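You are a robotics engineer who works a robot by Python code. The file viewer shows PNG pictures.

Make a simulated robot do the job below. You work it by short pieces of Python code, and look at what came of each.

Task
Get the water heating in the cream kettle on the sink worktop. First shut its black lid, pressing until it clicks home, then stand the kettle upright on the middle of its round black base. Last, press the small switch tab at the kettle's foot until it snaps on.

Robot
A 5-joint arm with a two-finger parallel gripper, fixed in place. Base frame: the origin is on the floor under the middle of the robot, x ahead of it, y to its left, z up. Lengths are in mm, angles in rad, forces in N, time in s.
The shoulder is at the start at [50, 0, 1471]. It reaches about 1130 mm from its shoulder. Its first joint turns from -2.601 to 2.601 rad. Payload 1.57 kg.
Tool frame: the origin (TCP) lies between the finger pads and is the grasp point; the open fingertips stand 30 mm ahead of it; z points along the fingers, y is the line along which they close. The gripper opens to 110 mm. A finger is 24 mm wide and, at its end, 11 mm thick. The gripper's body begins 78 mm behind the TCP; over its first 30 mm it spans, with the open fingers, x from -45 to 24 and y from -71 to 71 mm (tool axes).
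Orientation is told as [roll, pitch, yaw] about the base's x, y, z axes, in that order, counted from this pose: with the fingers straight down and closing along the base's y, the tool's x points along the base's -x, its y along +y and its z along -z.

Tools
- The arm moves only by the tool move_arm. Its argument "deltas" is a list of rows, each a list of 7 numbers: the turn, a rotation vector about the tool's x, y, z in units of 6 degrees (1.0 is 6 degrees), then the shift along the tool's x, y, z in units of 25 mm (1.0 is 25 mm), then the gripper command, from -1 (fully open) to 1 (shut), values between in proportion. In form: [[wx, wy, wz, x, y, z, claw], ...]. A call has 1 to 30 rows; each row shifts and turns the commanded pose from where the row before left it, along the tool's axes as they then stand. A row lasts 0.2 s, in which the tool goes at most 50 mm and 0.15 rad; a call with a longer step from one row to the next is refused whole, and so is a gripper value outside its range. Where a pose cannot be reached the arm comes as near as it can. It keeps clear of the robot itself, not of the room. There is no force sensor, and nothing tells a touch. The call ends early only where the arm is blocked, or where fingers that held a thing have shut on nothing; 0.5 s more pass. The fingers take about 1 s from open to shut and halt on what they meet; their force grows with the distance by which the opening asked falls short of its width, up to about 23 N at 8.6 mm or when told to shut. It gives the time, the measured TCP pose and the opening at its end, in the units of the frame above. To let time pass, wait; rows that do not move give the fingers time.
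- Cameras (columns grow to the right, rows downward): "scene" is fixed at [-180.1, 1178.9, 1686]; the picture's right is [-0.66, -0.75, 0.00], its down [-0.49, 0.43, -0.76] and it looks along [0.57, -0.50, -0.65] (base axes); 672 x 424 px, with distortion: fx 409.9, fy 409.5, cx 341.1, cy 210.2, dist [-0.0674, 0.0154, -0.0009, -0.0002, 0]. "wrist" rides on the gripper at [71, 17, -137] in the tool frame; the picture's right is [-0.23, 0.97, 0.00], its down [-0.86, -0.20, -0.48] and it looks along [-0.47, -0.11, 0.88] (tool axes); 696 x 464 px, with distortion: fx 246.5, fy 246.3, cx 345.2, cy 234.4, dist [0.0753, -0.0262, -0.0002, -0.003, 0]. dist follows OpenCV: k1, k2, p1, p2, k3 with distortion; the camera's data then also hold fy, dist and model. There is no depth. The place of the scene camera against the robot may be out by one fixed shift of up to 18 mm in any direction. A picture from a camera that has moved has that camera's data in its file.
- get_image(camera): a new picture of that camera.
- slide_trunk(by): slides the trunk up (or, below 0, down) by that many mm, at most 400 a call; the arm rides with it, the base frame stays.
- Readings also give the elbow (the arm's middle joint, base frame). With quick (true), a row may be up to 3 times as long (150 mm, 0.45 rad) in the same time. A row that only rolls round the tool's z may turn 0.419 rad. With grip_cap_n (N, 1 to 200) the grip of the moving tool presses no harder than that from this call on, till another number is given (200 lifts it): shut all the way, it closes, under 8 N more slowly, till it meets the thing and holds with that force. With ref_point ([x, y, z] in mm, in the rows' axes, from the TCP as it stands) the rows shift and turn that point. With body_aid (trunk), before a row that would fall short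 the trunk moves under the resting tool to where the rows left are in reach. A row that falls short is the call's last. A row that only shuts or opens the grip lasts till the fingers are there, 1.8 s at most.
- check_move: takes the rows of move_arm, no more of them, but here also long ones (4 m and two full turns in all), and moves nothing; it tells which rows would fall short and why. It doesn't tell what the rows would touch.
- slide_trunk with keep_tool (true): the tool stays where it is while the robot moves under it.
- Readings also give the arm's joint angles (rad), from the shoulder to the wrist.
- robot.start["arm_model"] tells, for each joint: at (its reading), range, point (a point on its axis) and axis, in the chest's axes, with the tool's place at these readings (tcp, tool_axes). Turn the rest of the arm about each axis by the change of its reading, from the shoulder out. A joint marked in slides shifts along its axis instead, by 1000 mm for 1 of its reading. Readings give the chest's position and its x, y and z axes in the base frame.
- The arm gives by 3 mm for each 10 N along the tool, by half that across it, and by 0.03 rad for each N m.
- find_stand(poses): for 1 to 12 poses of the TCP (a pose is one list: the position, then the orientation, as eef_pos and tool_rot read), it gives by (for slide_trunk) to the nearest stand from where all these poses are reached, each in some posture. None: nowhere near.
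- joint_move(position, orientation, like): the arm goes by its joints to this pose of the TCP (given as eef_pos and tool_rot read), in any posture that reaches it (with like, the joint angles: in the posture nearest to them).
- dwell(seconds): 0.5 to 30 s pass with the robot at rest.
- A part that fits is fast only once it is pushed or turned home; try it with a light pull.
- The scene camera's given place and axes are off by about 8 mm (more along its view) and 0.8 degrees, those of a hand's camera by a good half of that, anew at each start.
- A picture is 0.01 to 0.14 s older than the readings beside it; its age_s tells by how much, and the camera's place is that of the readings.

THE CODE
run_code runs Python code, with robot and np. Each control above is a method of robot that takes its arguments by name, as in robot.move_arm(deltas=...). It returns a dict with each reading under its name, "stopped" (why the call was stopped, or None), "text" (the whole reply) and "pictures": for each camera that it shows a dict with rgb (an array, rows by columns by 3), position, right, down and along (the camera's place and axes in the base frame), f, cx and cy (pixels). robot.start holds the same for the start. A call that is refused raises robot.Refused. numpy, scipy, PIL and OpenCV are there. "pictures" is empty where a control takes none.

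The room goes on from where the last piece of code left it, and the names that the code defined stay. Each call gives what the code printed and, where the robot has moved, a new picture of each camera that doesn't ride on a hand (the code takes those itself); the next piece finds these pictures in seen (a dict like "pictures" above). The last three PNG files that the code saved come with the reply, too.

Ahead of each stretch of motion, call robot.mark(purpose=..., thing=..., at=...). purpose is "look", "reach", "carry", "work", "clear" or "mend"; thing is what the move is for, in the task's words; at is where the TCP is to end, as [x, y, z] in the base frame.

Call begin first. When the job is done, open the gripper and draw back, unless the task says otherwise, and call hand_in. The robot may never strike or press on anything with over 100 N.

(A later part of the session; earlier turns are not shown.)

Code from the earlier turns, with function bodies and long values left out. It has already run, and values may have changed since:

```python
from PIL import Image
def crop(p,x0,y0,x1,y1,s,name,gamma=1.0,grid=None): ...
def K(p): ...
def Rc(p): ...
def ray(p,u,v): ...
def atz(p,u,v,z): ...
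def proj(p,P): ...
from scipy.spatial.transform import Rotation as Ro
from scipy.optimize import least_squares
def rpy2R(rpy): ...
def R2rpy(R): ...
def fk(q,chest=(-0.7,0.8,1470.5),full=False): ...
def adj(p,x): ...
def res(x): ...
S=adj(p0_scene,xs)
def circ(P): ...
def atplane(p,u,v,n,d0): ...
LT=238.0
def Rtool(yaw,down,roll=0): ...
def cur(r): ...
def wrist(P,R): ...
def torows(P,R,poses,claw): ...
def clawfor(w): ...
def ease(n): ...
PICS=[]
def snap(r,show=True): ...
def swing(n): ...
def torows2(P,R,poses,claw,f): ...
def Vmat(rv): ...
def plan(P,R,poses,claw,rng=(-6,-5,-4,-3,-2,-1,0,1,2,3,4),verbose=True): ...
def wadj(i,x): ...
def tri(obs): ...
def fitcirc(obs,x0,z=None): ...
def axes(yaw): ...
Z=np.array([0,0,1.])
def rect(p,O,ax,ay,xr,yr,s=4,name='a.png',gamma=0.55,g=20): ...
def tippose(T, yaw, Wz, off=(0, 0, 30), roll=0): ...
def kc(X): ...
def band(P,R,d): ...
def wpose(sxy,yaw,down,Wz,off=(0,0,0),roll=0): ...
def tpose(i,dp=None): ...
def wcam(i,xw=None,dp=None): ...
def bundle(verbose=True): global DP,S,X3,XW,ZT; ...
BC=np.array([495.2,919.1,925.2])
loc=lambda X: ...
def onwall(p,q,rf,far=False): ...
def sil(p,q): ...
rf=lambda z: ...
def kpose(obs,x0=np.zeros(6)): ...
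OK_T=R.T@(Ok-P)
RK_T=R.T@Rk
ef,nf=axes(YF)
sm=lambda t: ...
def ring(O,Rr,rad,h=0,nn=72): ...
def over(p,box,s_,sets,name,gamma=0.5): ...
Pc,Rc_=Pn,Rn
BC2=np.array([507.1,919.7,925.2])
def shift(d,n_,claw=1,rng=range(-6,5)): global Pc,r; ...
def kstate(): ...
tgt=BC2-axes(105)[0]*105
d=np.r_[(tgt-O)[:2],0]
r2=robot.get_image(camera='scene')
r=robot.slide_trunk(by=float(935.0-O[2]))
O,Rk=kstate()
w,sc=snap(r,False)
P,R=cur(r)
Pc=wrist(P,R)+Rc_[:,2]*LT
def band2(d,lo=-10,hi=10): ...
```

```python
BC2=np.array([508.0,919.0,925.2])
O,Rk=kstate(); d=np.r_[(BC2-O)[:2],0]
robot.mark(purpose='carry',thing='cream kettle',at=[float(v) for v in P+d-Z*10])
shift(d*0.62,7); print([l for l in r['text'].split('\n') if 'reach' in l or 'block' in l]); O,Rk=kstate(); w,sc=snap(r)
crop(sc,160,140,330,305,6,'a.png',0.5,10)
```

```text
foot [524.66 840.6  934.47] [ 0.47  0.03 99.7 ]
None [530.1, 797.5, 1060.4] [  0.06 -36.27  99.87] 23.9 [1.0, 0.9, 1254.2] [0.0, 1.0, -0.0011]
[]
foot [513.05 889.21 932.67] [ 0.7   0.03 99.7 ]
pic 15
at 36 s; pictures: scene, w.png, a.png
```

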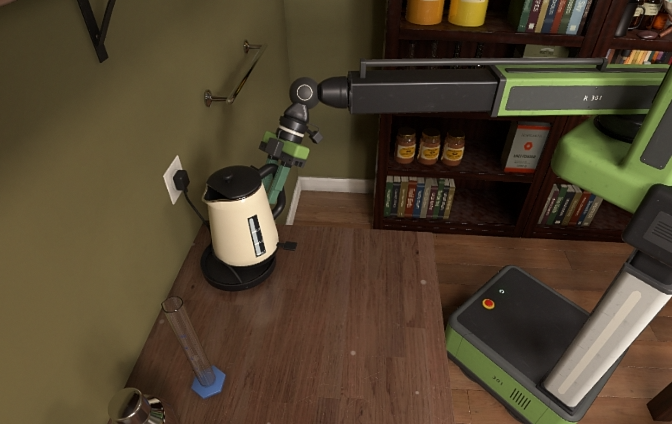

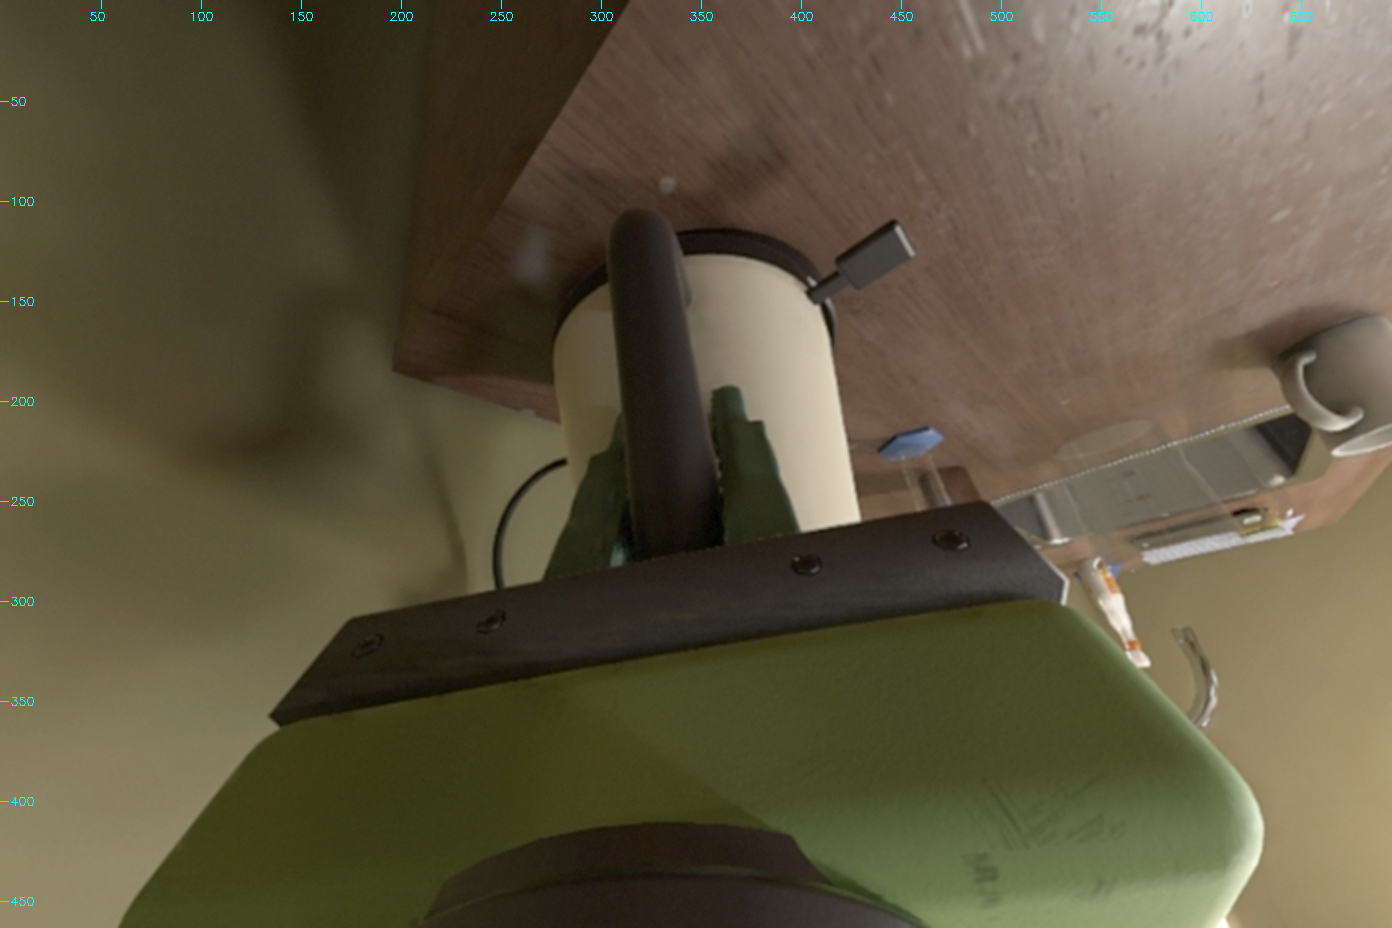

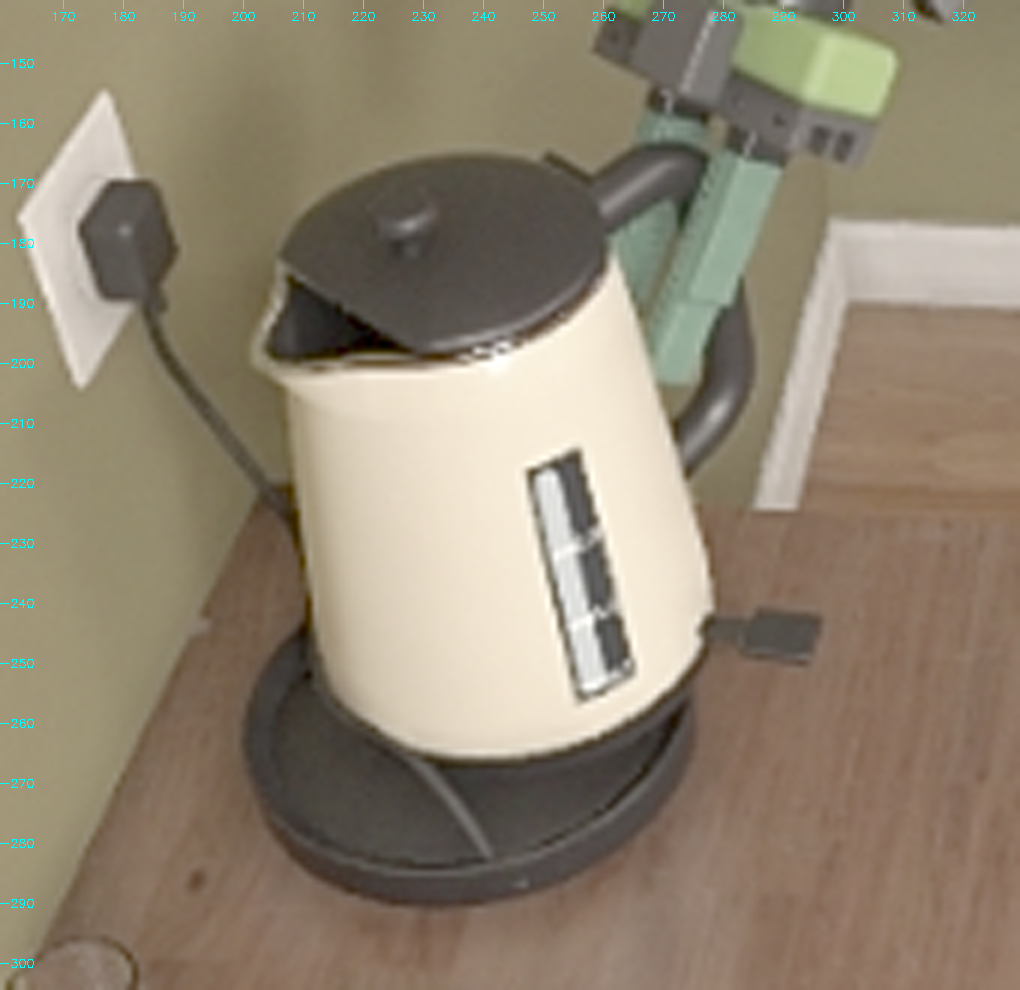

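```python
def avg(cam,k=8):
    ps_=[robot.get_image(camera=cam)['pictures'][cam] for _ in range(k)]
    p=dict(ps_[0]); p['rgb']=np.mean([q['rgb'].astype(float) for q in ps_],0); return p
sa=avg('scene')
def crop2(p,box,s_,name,gain=3.0):
    q=dict(p); q['rgb']=np.clip(np.array(p['rgb'],float)*gain,0,255); return crop(q,*box,s_,name,0.75,10)
crop2(sa,(190,215,300,300),12,'a.png')
print(fitcirc([(S,[(200.2,261),(204,249),(275,253),(269,268.5),(257,278.7),(241,283.8),(226,284.2),(212,279.8),(203,271)])],[500,920,90,930],930.4))
```

```text
(array([507.67, 919.08,  90.38, 930.  ]), np.float64(1.8822269289527611))
at 36 s; pictures: a.png
```

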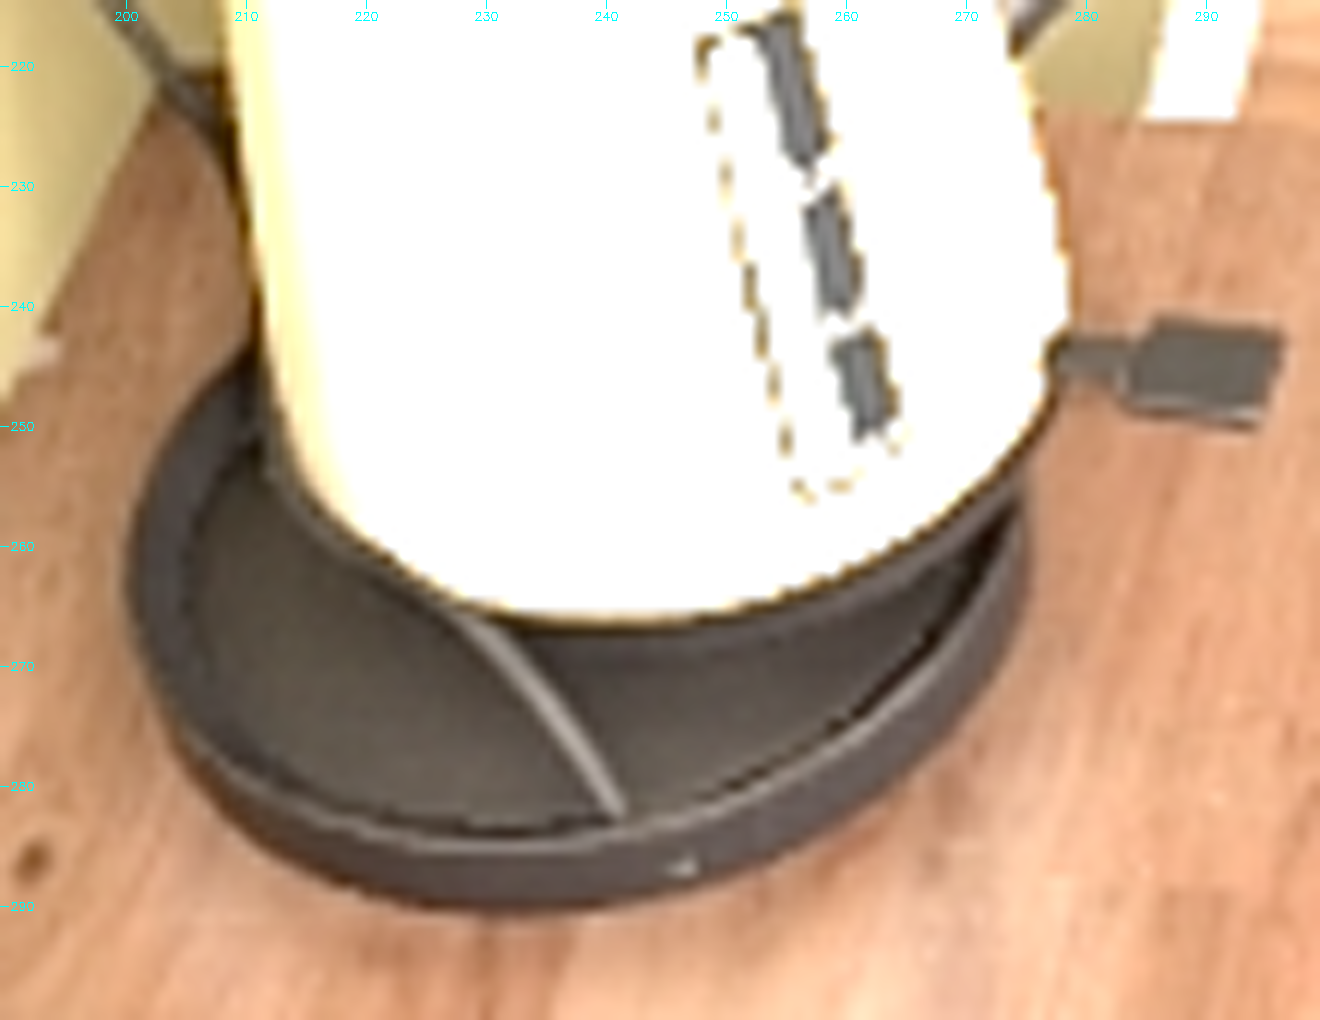

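```python
BC2=np.array([506.0,920.5,925.2])
O,Rk=kstate(); d=np.r_[(BC2-O)[:2],0]
shift(d,6); print([l for l in r['text'].split('\n') if 'reach' in l or 'block' in l]); O,Rk=kstate(); w,sc=snap(r,False)
sa=avg('scene'); wa=avg('wrist')
crop2(sa,(170,190,300,300),10,'a.png',2.5); crop2(wa,(210,70,470,310),5,'b.png',2.2)
```

```text
foot [513.05 889.21 932.67] [ 0.7   0.03 99.7 ]
None [522.2, 828.2, 1062.8] [  0.11 -36.5   99.81] 23.9 [0.9, 0.9, 1254.2] [0.0, 1.0, -0.0011]
[]
foot [505.   920.41 935.45] [ 0.75 -0.2  99.67]
pic 16
at 38 s; pictures: scene, a.png, b.png
```

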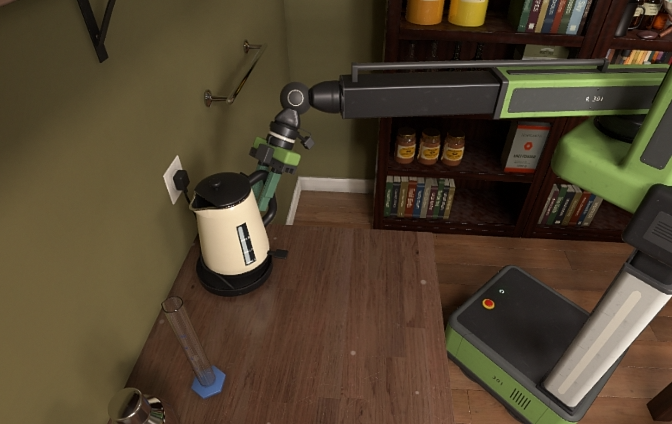

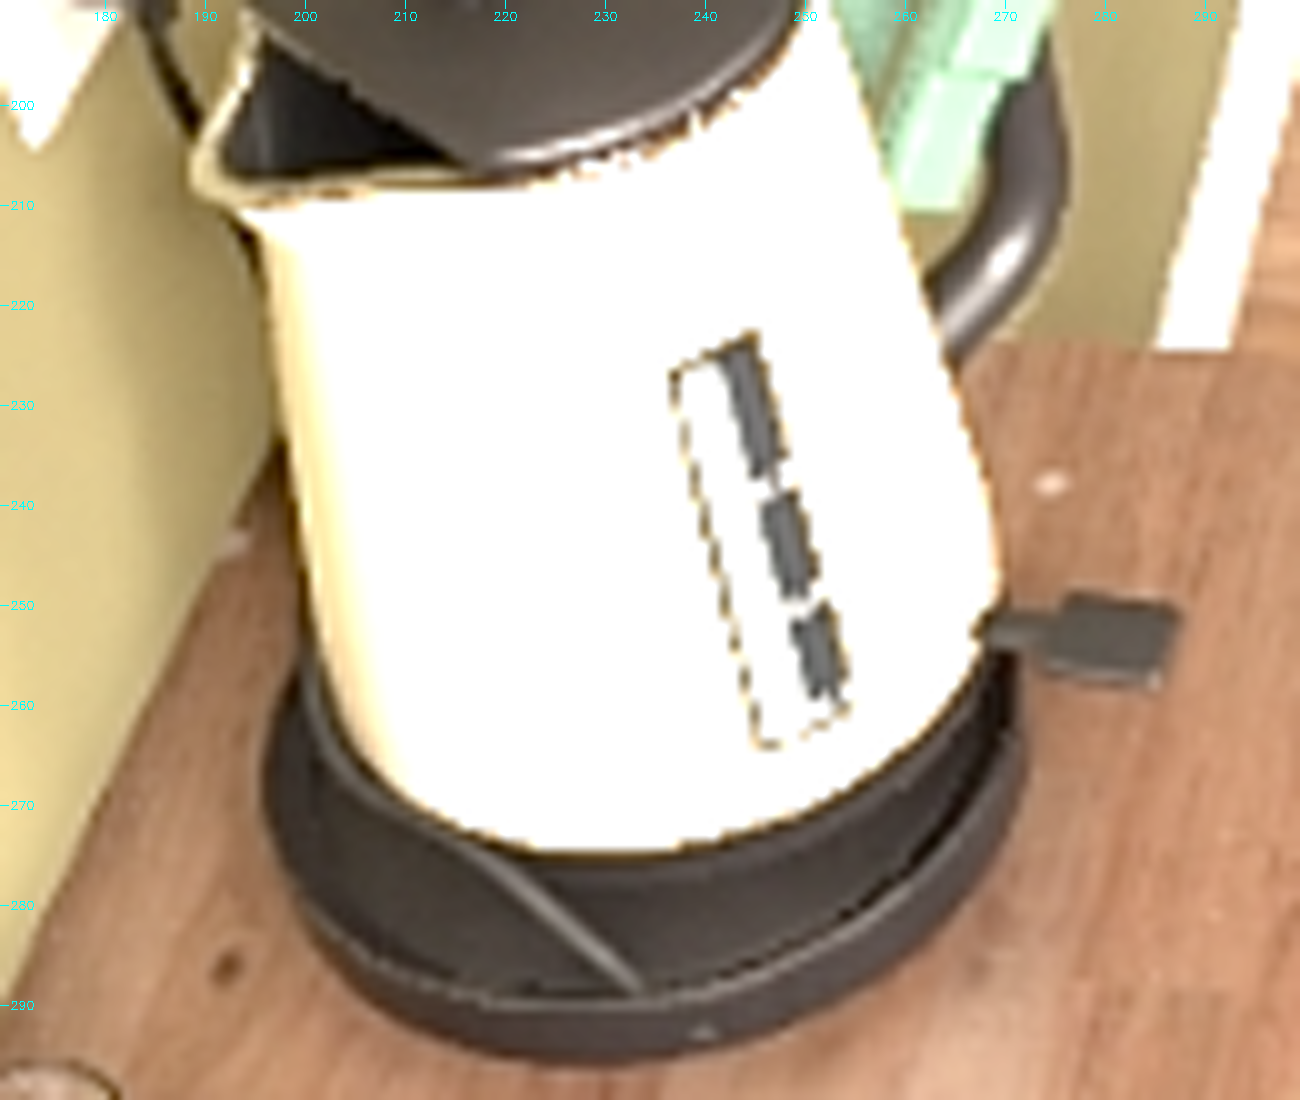

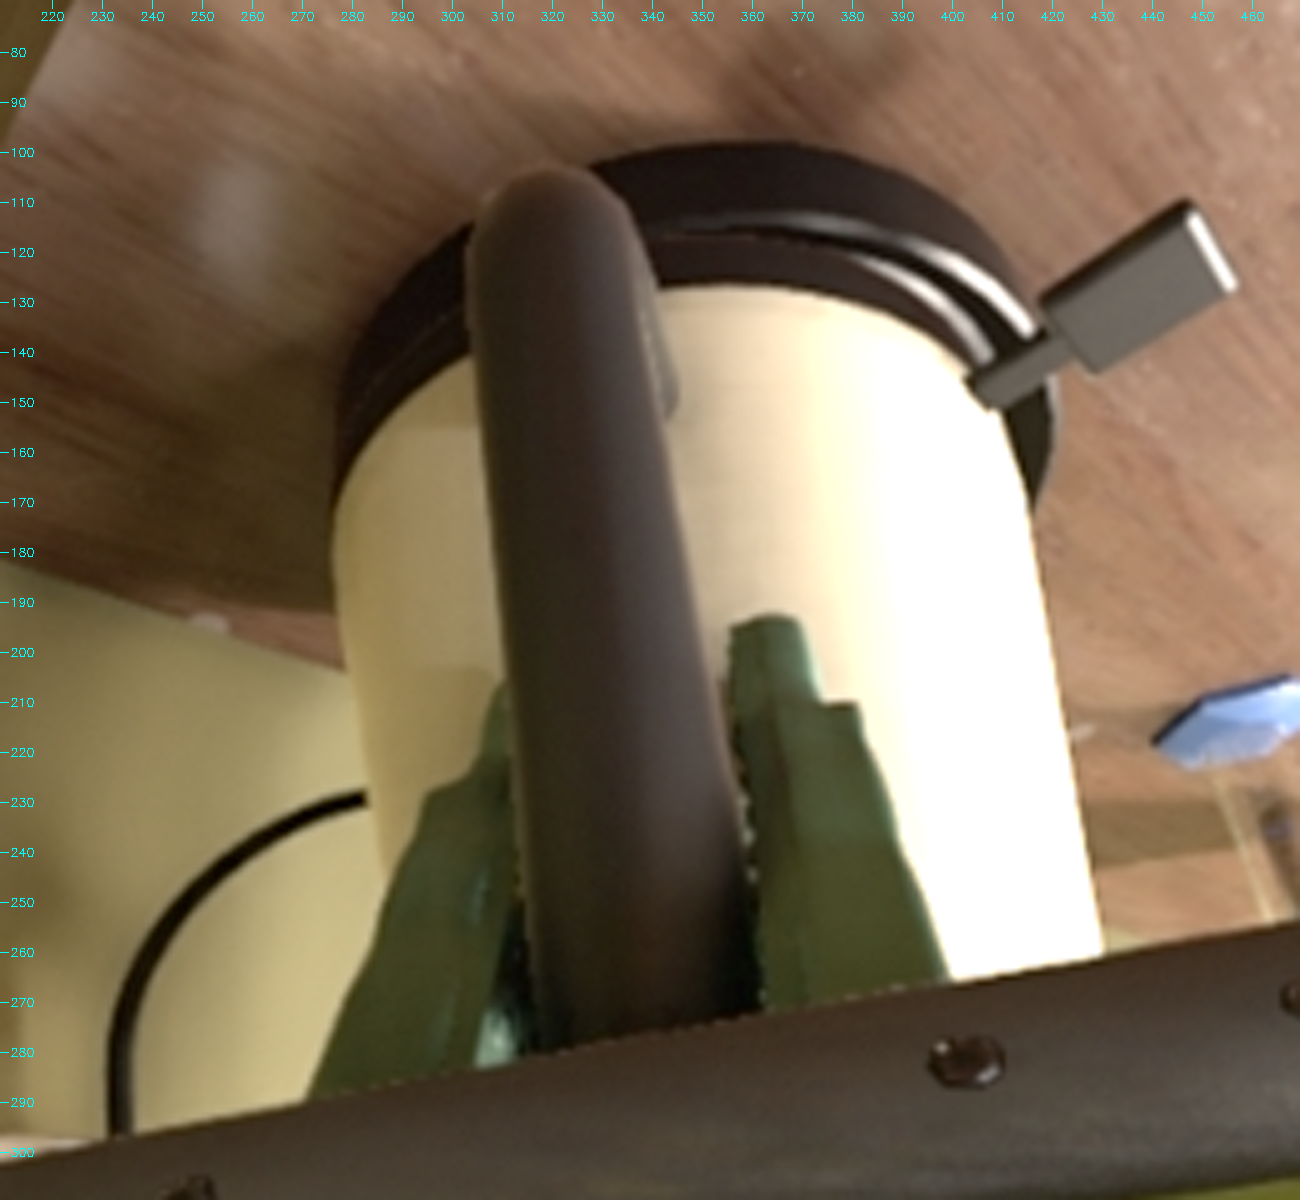

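```python
W16=wcam(16)
print(fitcirc([(S,[(195.5,266),(200,280),(210,287),(225,290),(240,288.7),(255,283),(266,273),(271.5,260)])],[500,920,90,930],930.4))
print(fitcirc([(W16,[(345,114),(365,111.8),(385,114.5),(405,123),(418,138),(421,153),(418,168),(300,128),(282,146)])],[500,920,90,930],930.4))
print(fitcirc([(S,[(202,286),(215,293.5),(230,296),(245,293.7),(260,286),(270,274)]),(W16,[(330,101.5),(360,97.5),(385,100.5),(405,113),(300,117),(283,135)])],[500,920,90,930],ZT))
print('anchor',atz(S,240,292.7,917),atz(S,246.3,286.7,917),atz(S,246,286,917),atz(S,251,289,917),'emerge',atz(S,233,288,925))
O,Rk=kstate()
def wallpt(p,q,O,rad):
    d=ray(p,*q); X=p['position']+np.arange(100,1400,0.5)[:,None]*d; rr=np.linalg.norm((X-O)[:,:2],axis=1)
    i=np.where(rr<rad)[0]; i=i[0] if len(i) else np.argmin(rr); v=X[i]-O
    return X[i],round(rr[i],1),round(np.degrees(np.arctan2(v[1],v[0]))),round(v[2],1)
for q in [(226,281.5),(220,277),(214,273),(207,269.5),(202.5,264),(200,256),(199,245)]: print(q,wallpt(S,q,O,79))
```

```text
(array([499.83, 934.75,  90.65, 930.  ]), np.float64(1.4816193951344871))
(array([500.69, 938.22,  92.13, 930.  ]), np.float64(1.7219271921978105))
(array([497.83, 935.81,  88.29, 930.  ]), np.float64(1.9095667535709566))
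anchor [416.27 969.98 917.  ] [421.9  950.12 917.  ] [424.11 949.6  917.  ] [409.2  945.34 917.  ] emerge [431.88 977.51 925.  ]
foot [505.   920.41 935.45] [ 0.75 -0.2  99.67]
(226, 281.5) (array([455.35, 981.55, 929.22]), np.float64(78.8), 129, np.float64(-6.2))
(220, 277) (array([465.44, 988.76, 941.5 ]), np.float64(79.0), 120, np.float64(6.0))
(214, 273) (array([479.46, 995.15, 947.66]), np.float64(79.0), 109, np.float64(12.2))
(207, 269.5) (array([514.86, 998.78, 931.08]), np.float64(79.0), 83, np.float64(-4.4))
(202.5, 264) (array([ 524.66, 1002.17,  944.47]), np.float64(84.1), 76, np.float64(9.0))
(200, 256) (array([ 524.35, 1001.79,  971.97]), np.float64(83.7), 77, np.float64(36.5))
(199, 245) (array([ 512.79,  999.  , 1015.34]), np.float64(79.0), 84, np.float64(79.9))
at 38 s; pictures: none, as the robot has not moved
```

```python
def edgefit(p,x0,rad,z,angs,sign=1,win=5.0):
    # fit a horizontal circle to the strongest dark->light (outward) edges
    from scipy.ndimage import map_coordinates
    g=np.log(np.array(p['rgb'],float)[...,0]+6); c=np.array(x0[:2],float)
    for it in range(3):
        pts=[]
        for a in np.radians(angs):
            rr=rad+np.arange(-win,win+.01,0.25)*(2 if it==0 else 1); X=np.c_[c[0]+rr*np.cos(a),c[1]+rr*np.sin(a),np.full(len(rr),z)]
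            uv=proj(p,X); v=map_coordinates(g,[uv[:,1],uv[:,0]],order=3); pts.append(X[np.argmax(sign*np.gradient(v))][:2])
        pts=np.array(pts); o=least_squares(lambda x:np.linalg.norm(pts-x,axis=1)-rad,c,loss='soft_l1',f_scale=0.7); c=o.x
    return c,round(float(np.median(np.abs(o.fun))),2)
def basepos(sa,x0): return edgefit({**S,'rgb':sa['rgb']},x0,88.3,ZT,np.arange(100,231,5))
print('start',basepos(p0_scene,BC),'now',basepos(sa,(499,936)))
P,R=cur(r)
robot.mark(purpose='carry',thing='cream kettle',at=[float(v) for v in P+np.array([-5.5,15.5,-10])])
r=robot.slide_trunk(by=-10); Pc=Pc-Z*10; print(r['text']); O,Rk=kstate(); w,sc=snap(r,False)
sa=avg('scene'); wa=avg('wrist'); print(basepos(sa,(499,938)))
crop2(sa,(170,195,300,305),10,'a.png',2.5); crop2(wa,(210,70,470,310),5,'b.png',2.2)
```

```text
start (array([495.44, 919.51]), 0.24) now (array([498.28, 935.85]), 0.3)
t: 38.4
eef_pos: [522.2, 826.1, 1056.0]
tool_rot: [-0.011, -0.653, 1.754]
width: 23.9
joint angles: [-0.942, 0.0, 0.0, 0.325, 0.499, -1.127, -0.92]
elbow: [487.8, 600.2, 1247.5]
trunk travel left (down, up): [-741.0, 229.0]
chest position: [0.1, -0.5, 1245.2]
chest axes: [[1.0, 0.0, 0.0004], [0.0, 1.0, 0.0004], [-0.0004, -0.0004, 1.0]]
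foot [505.55 920.46 930.16] [ 0.16 -1.12 99.92]
pic 17
(array([498.49, 935.72]), 0.31)
at 39 s; pictures: scene, a.png, b.png
```

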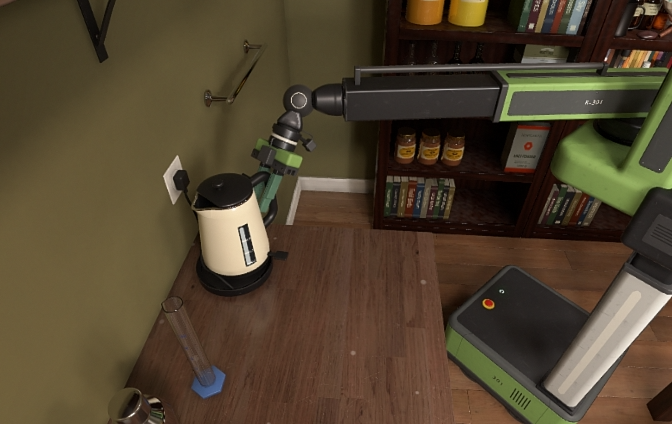

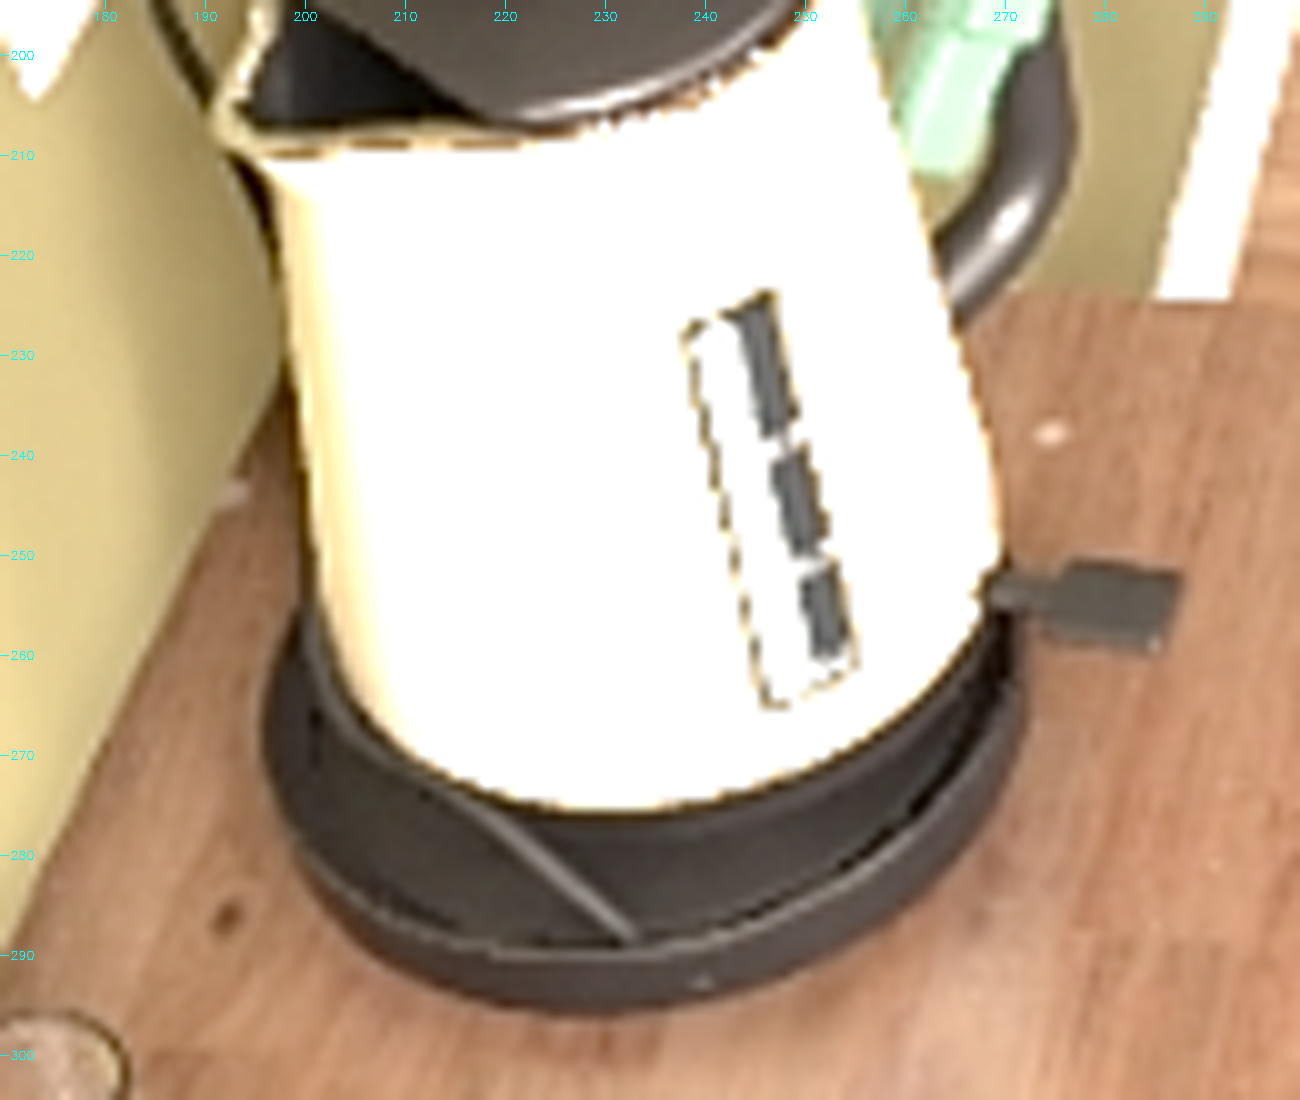

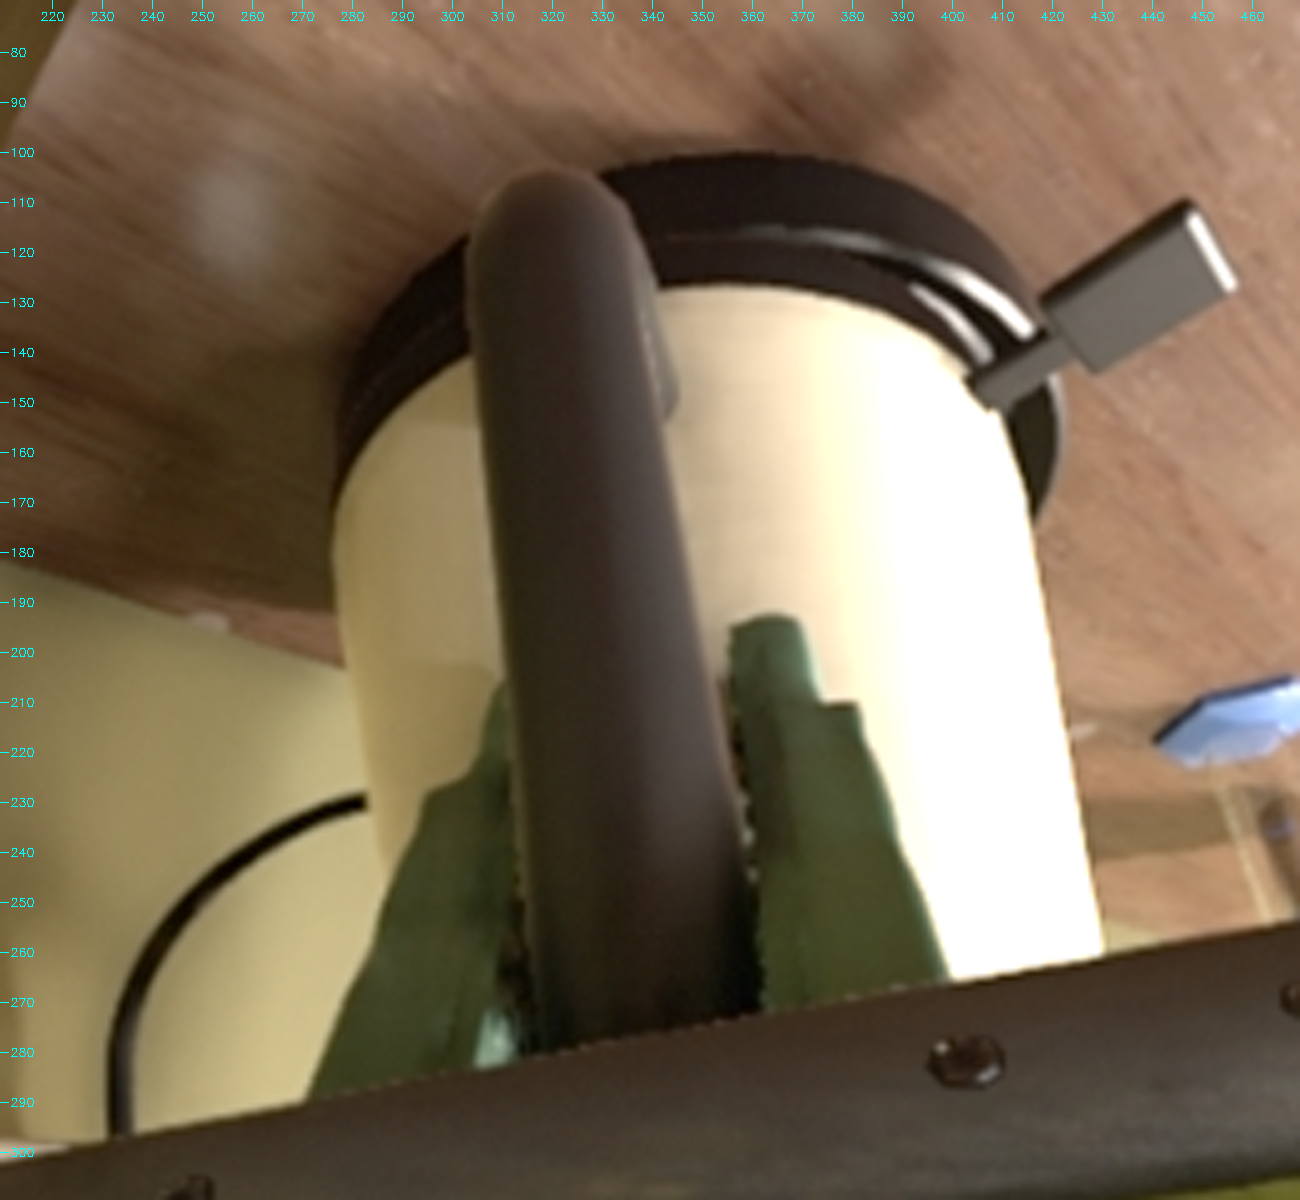

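```python
Bn=np.r_[basepos(sa,(499,936))[0],925.2]; d=np.r_[(Bn-O)[:2],0]; d*=13/np.linalg.norm(d)
shift(d,4); print([l for l in r['text'].split('\n') if 'reach' in l or 'block' in l]); O,Rk=kstate(); w,sc=snap(r,False)
sa=avg('scene'); wa=avg('wrist'); print(basepos(sa,(496,942)))
crop2(sa,(170,195,300,305),10,'a.png',2.5); crop2(wa,(210,70,470,310),5,'b.png',2.2)
```

```text
None [518.3, 829.8, 1055.5] [ -1.95 -36.5  100.55] 23.7 [-1.1, -4.6, 1244.5] [0.0, 1.0, 0.004]
[]
foot [505.51 922.78 928.19] [-0.91 -0.22 99.2 ]
pic 18
(array([501.43, 932.87]), 0.51)
at 40 s; pictures: scene, a.png, b.png
```

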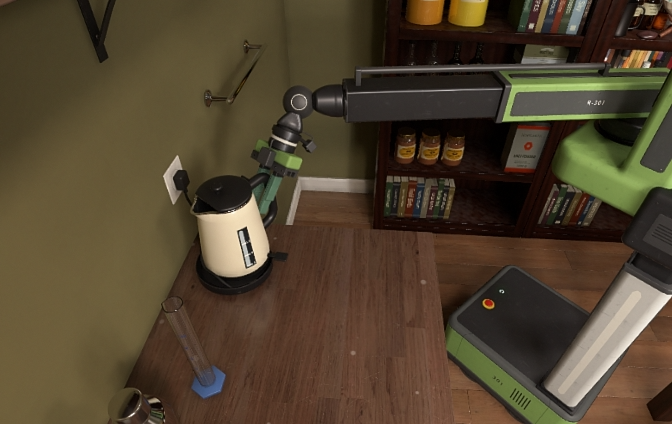

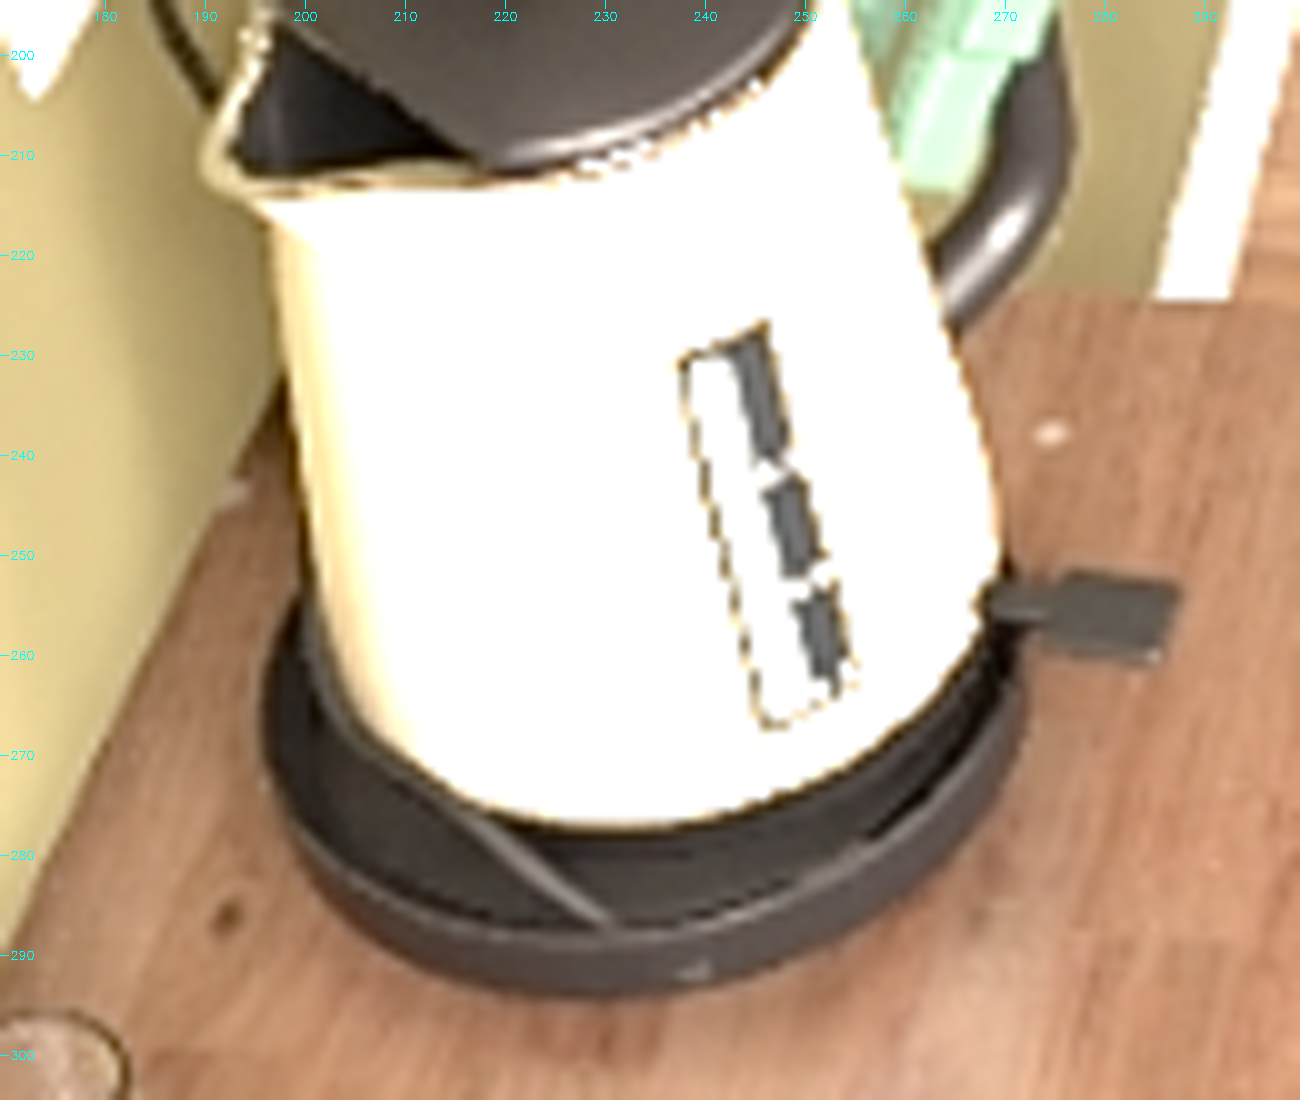

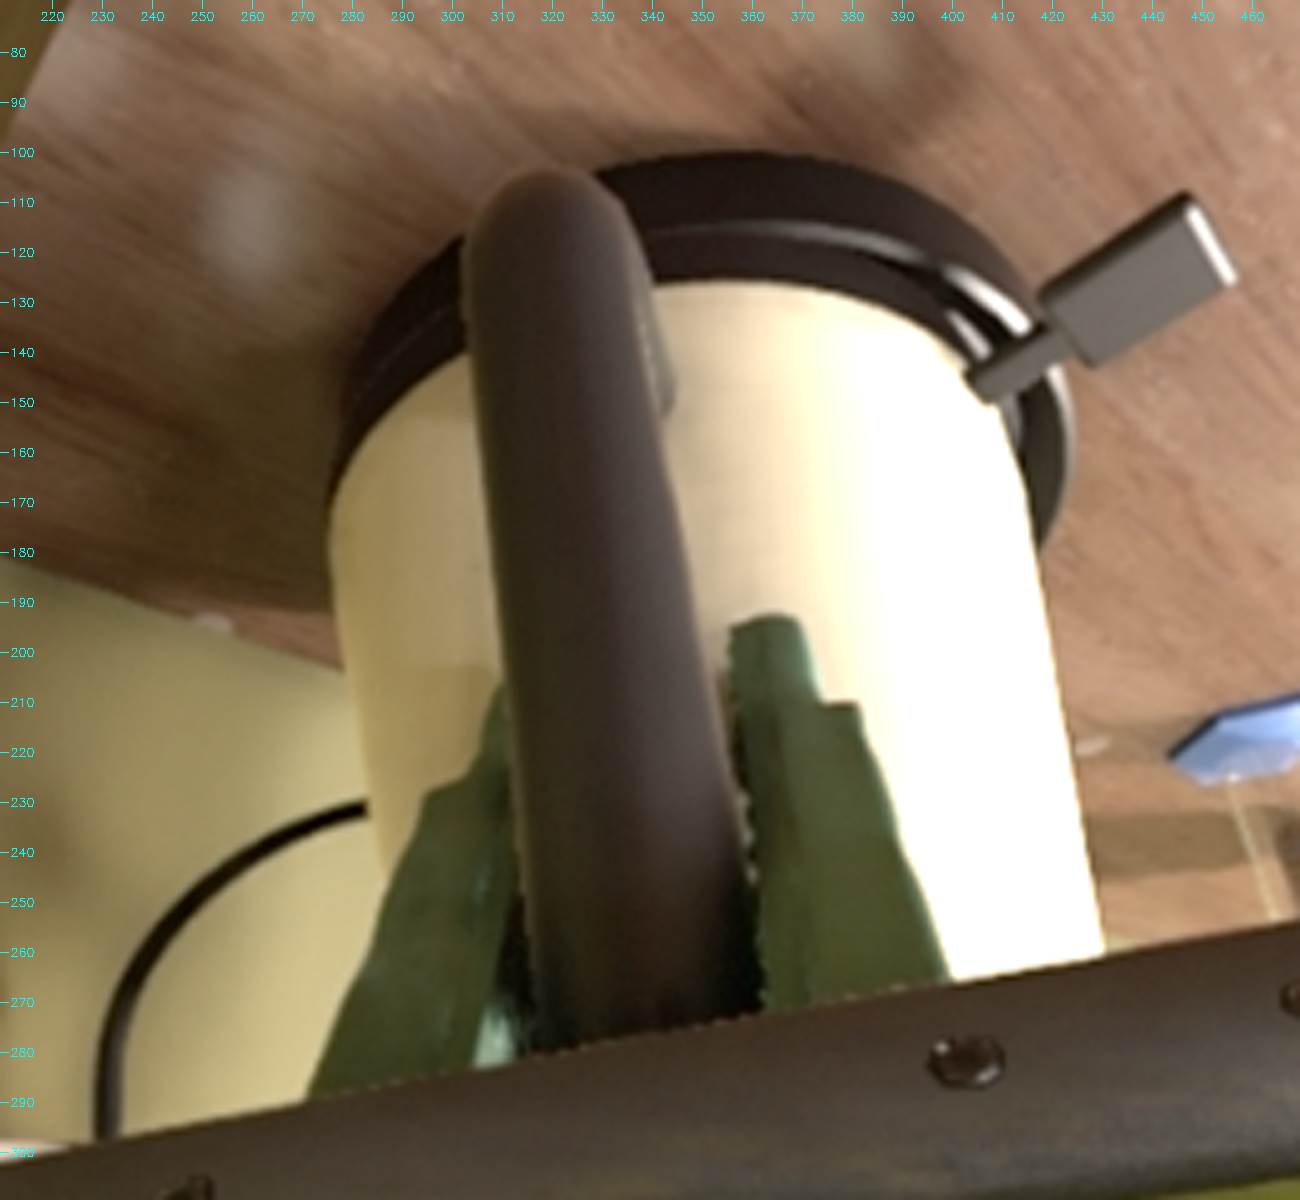

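```python
print(r['text'])
ims=[]
for i in (16,17,18):
    a=rect(wcam(i),np.array([500,935,930.4]),np.array([1.,0,0]),np.array([0,1.,0]),(-115,115),(-135,60),2.4,None,0.4)
    b=rect({**S,'rgb':PICS[i]['s']['rgb']},np.array([500,935,930.4]),np.array([1.,0,0]),np.array([0,1.,0]),(-115,115),(-115,115),2.4,None,0.4)
    ims.append(np.vstack([a,b]))
Image.fromarray(np.hstack(ims)).save('a.png')
a=crop2(PICS[17]['s'],(190,245,290,300),12,'b.png',3.5); b=crop2(PICS[18]['s'],(190,245,290,300),12,'b.png',3.5); Image.fromarray(np.vstack([a,b])).save('b.png')
for i in (10,11,12,16,17,18): print(i,edgefit(wcam(i),(500,930) if i>12 else (502,920),88.3,ZT,[a_ for a_ in range(205,331,5) if i<13 or not 272<a_<305]))
```

```text
t: 40.0
eef_pos: [518.3, 829.8, 1055.5]
tool_rot: [-0.034, -0.637, 1.755]
width: 23.7
joint angles: [-0.956, 0.0, 0.0, 0.328, 0.464, -1.121, -0.895]
elbow: [481.2, 608.8, 1243.5]
joints allow a turn about the tool's z of: [3.84, -2.094]
trunk travel left (down, up): [-741.0, 229.0]
chest position: [-1.1, -4.6, 1244.5]
chest axes: [[1.0, 0.0, 0.0019], [0.0, 1.0, 0.004], [-0.0019, -0.004, 1.0]]
10 (array([496.46, 920.21]), 0.37)
11 (array([507.63, 919.88]), 0.51)
12 (array([507.98, 920.83]), 0.49)
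16 (array([498.87, 936.55]), 0.51)
17 (array([498.49, 935.54]), 0.49)
18 (array([498.48, 936.  ]), 0.33)
at 40 s; pictures: a.png, b.png
```

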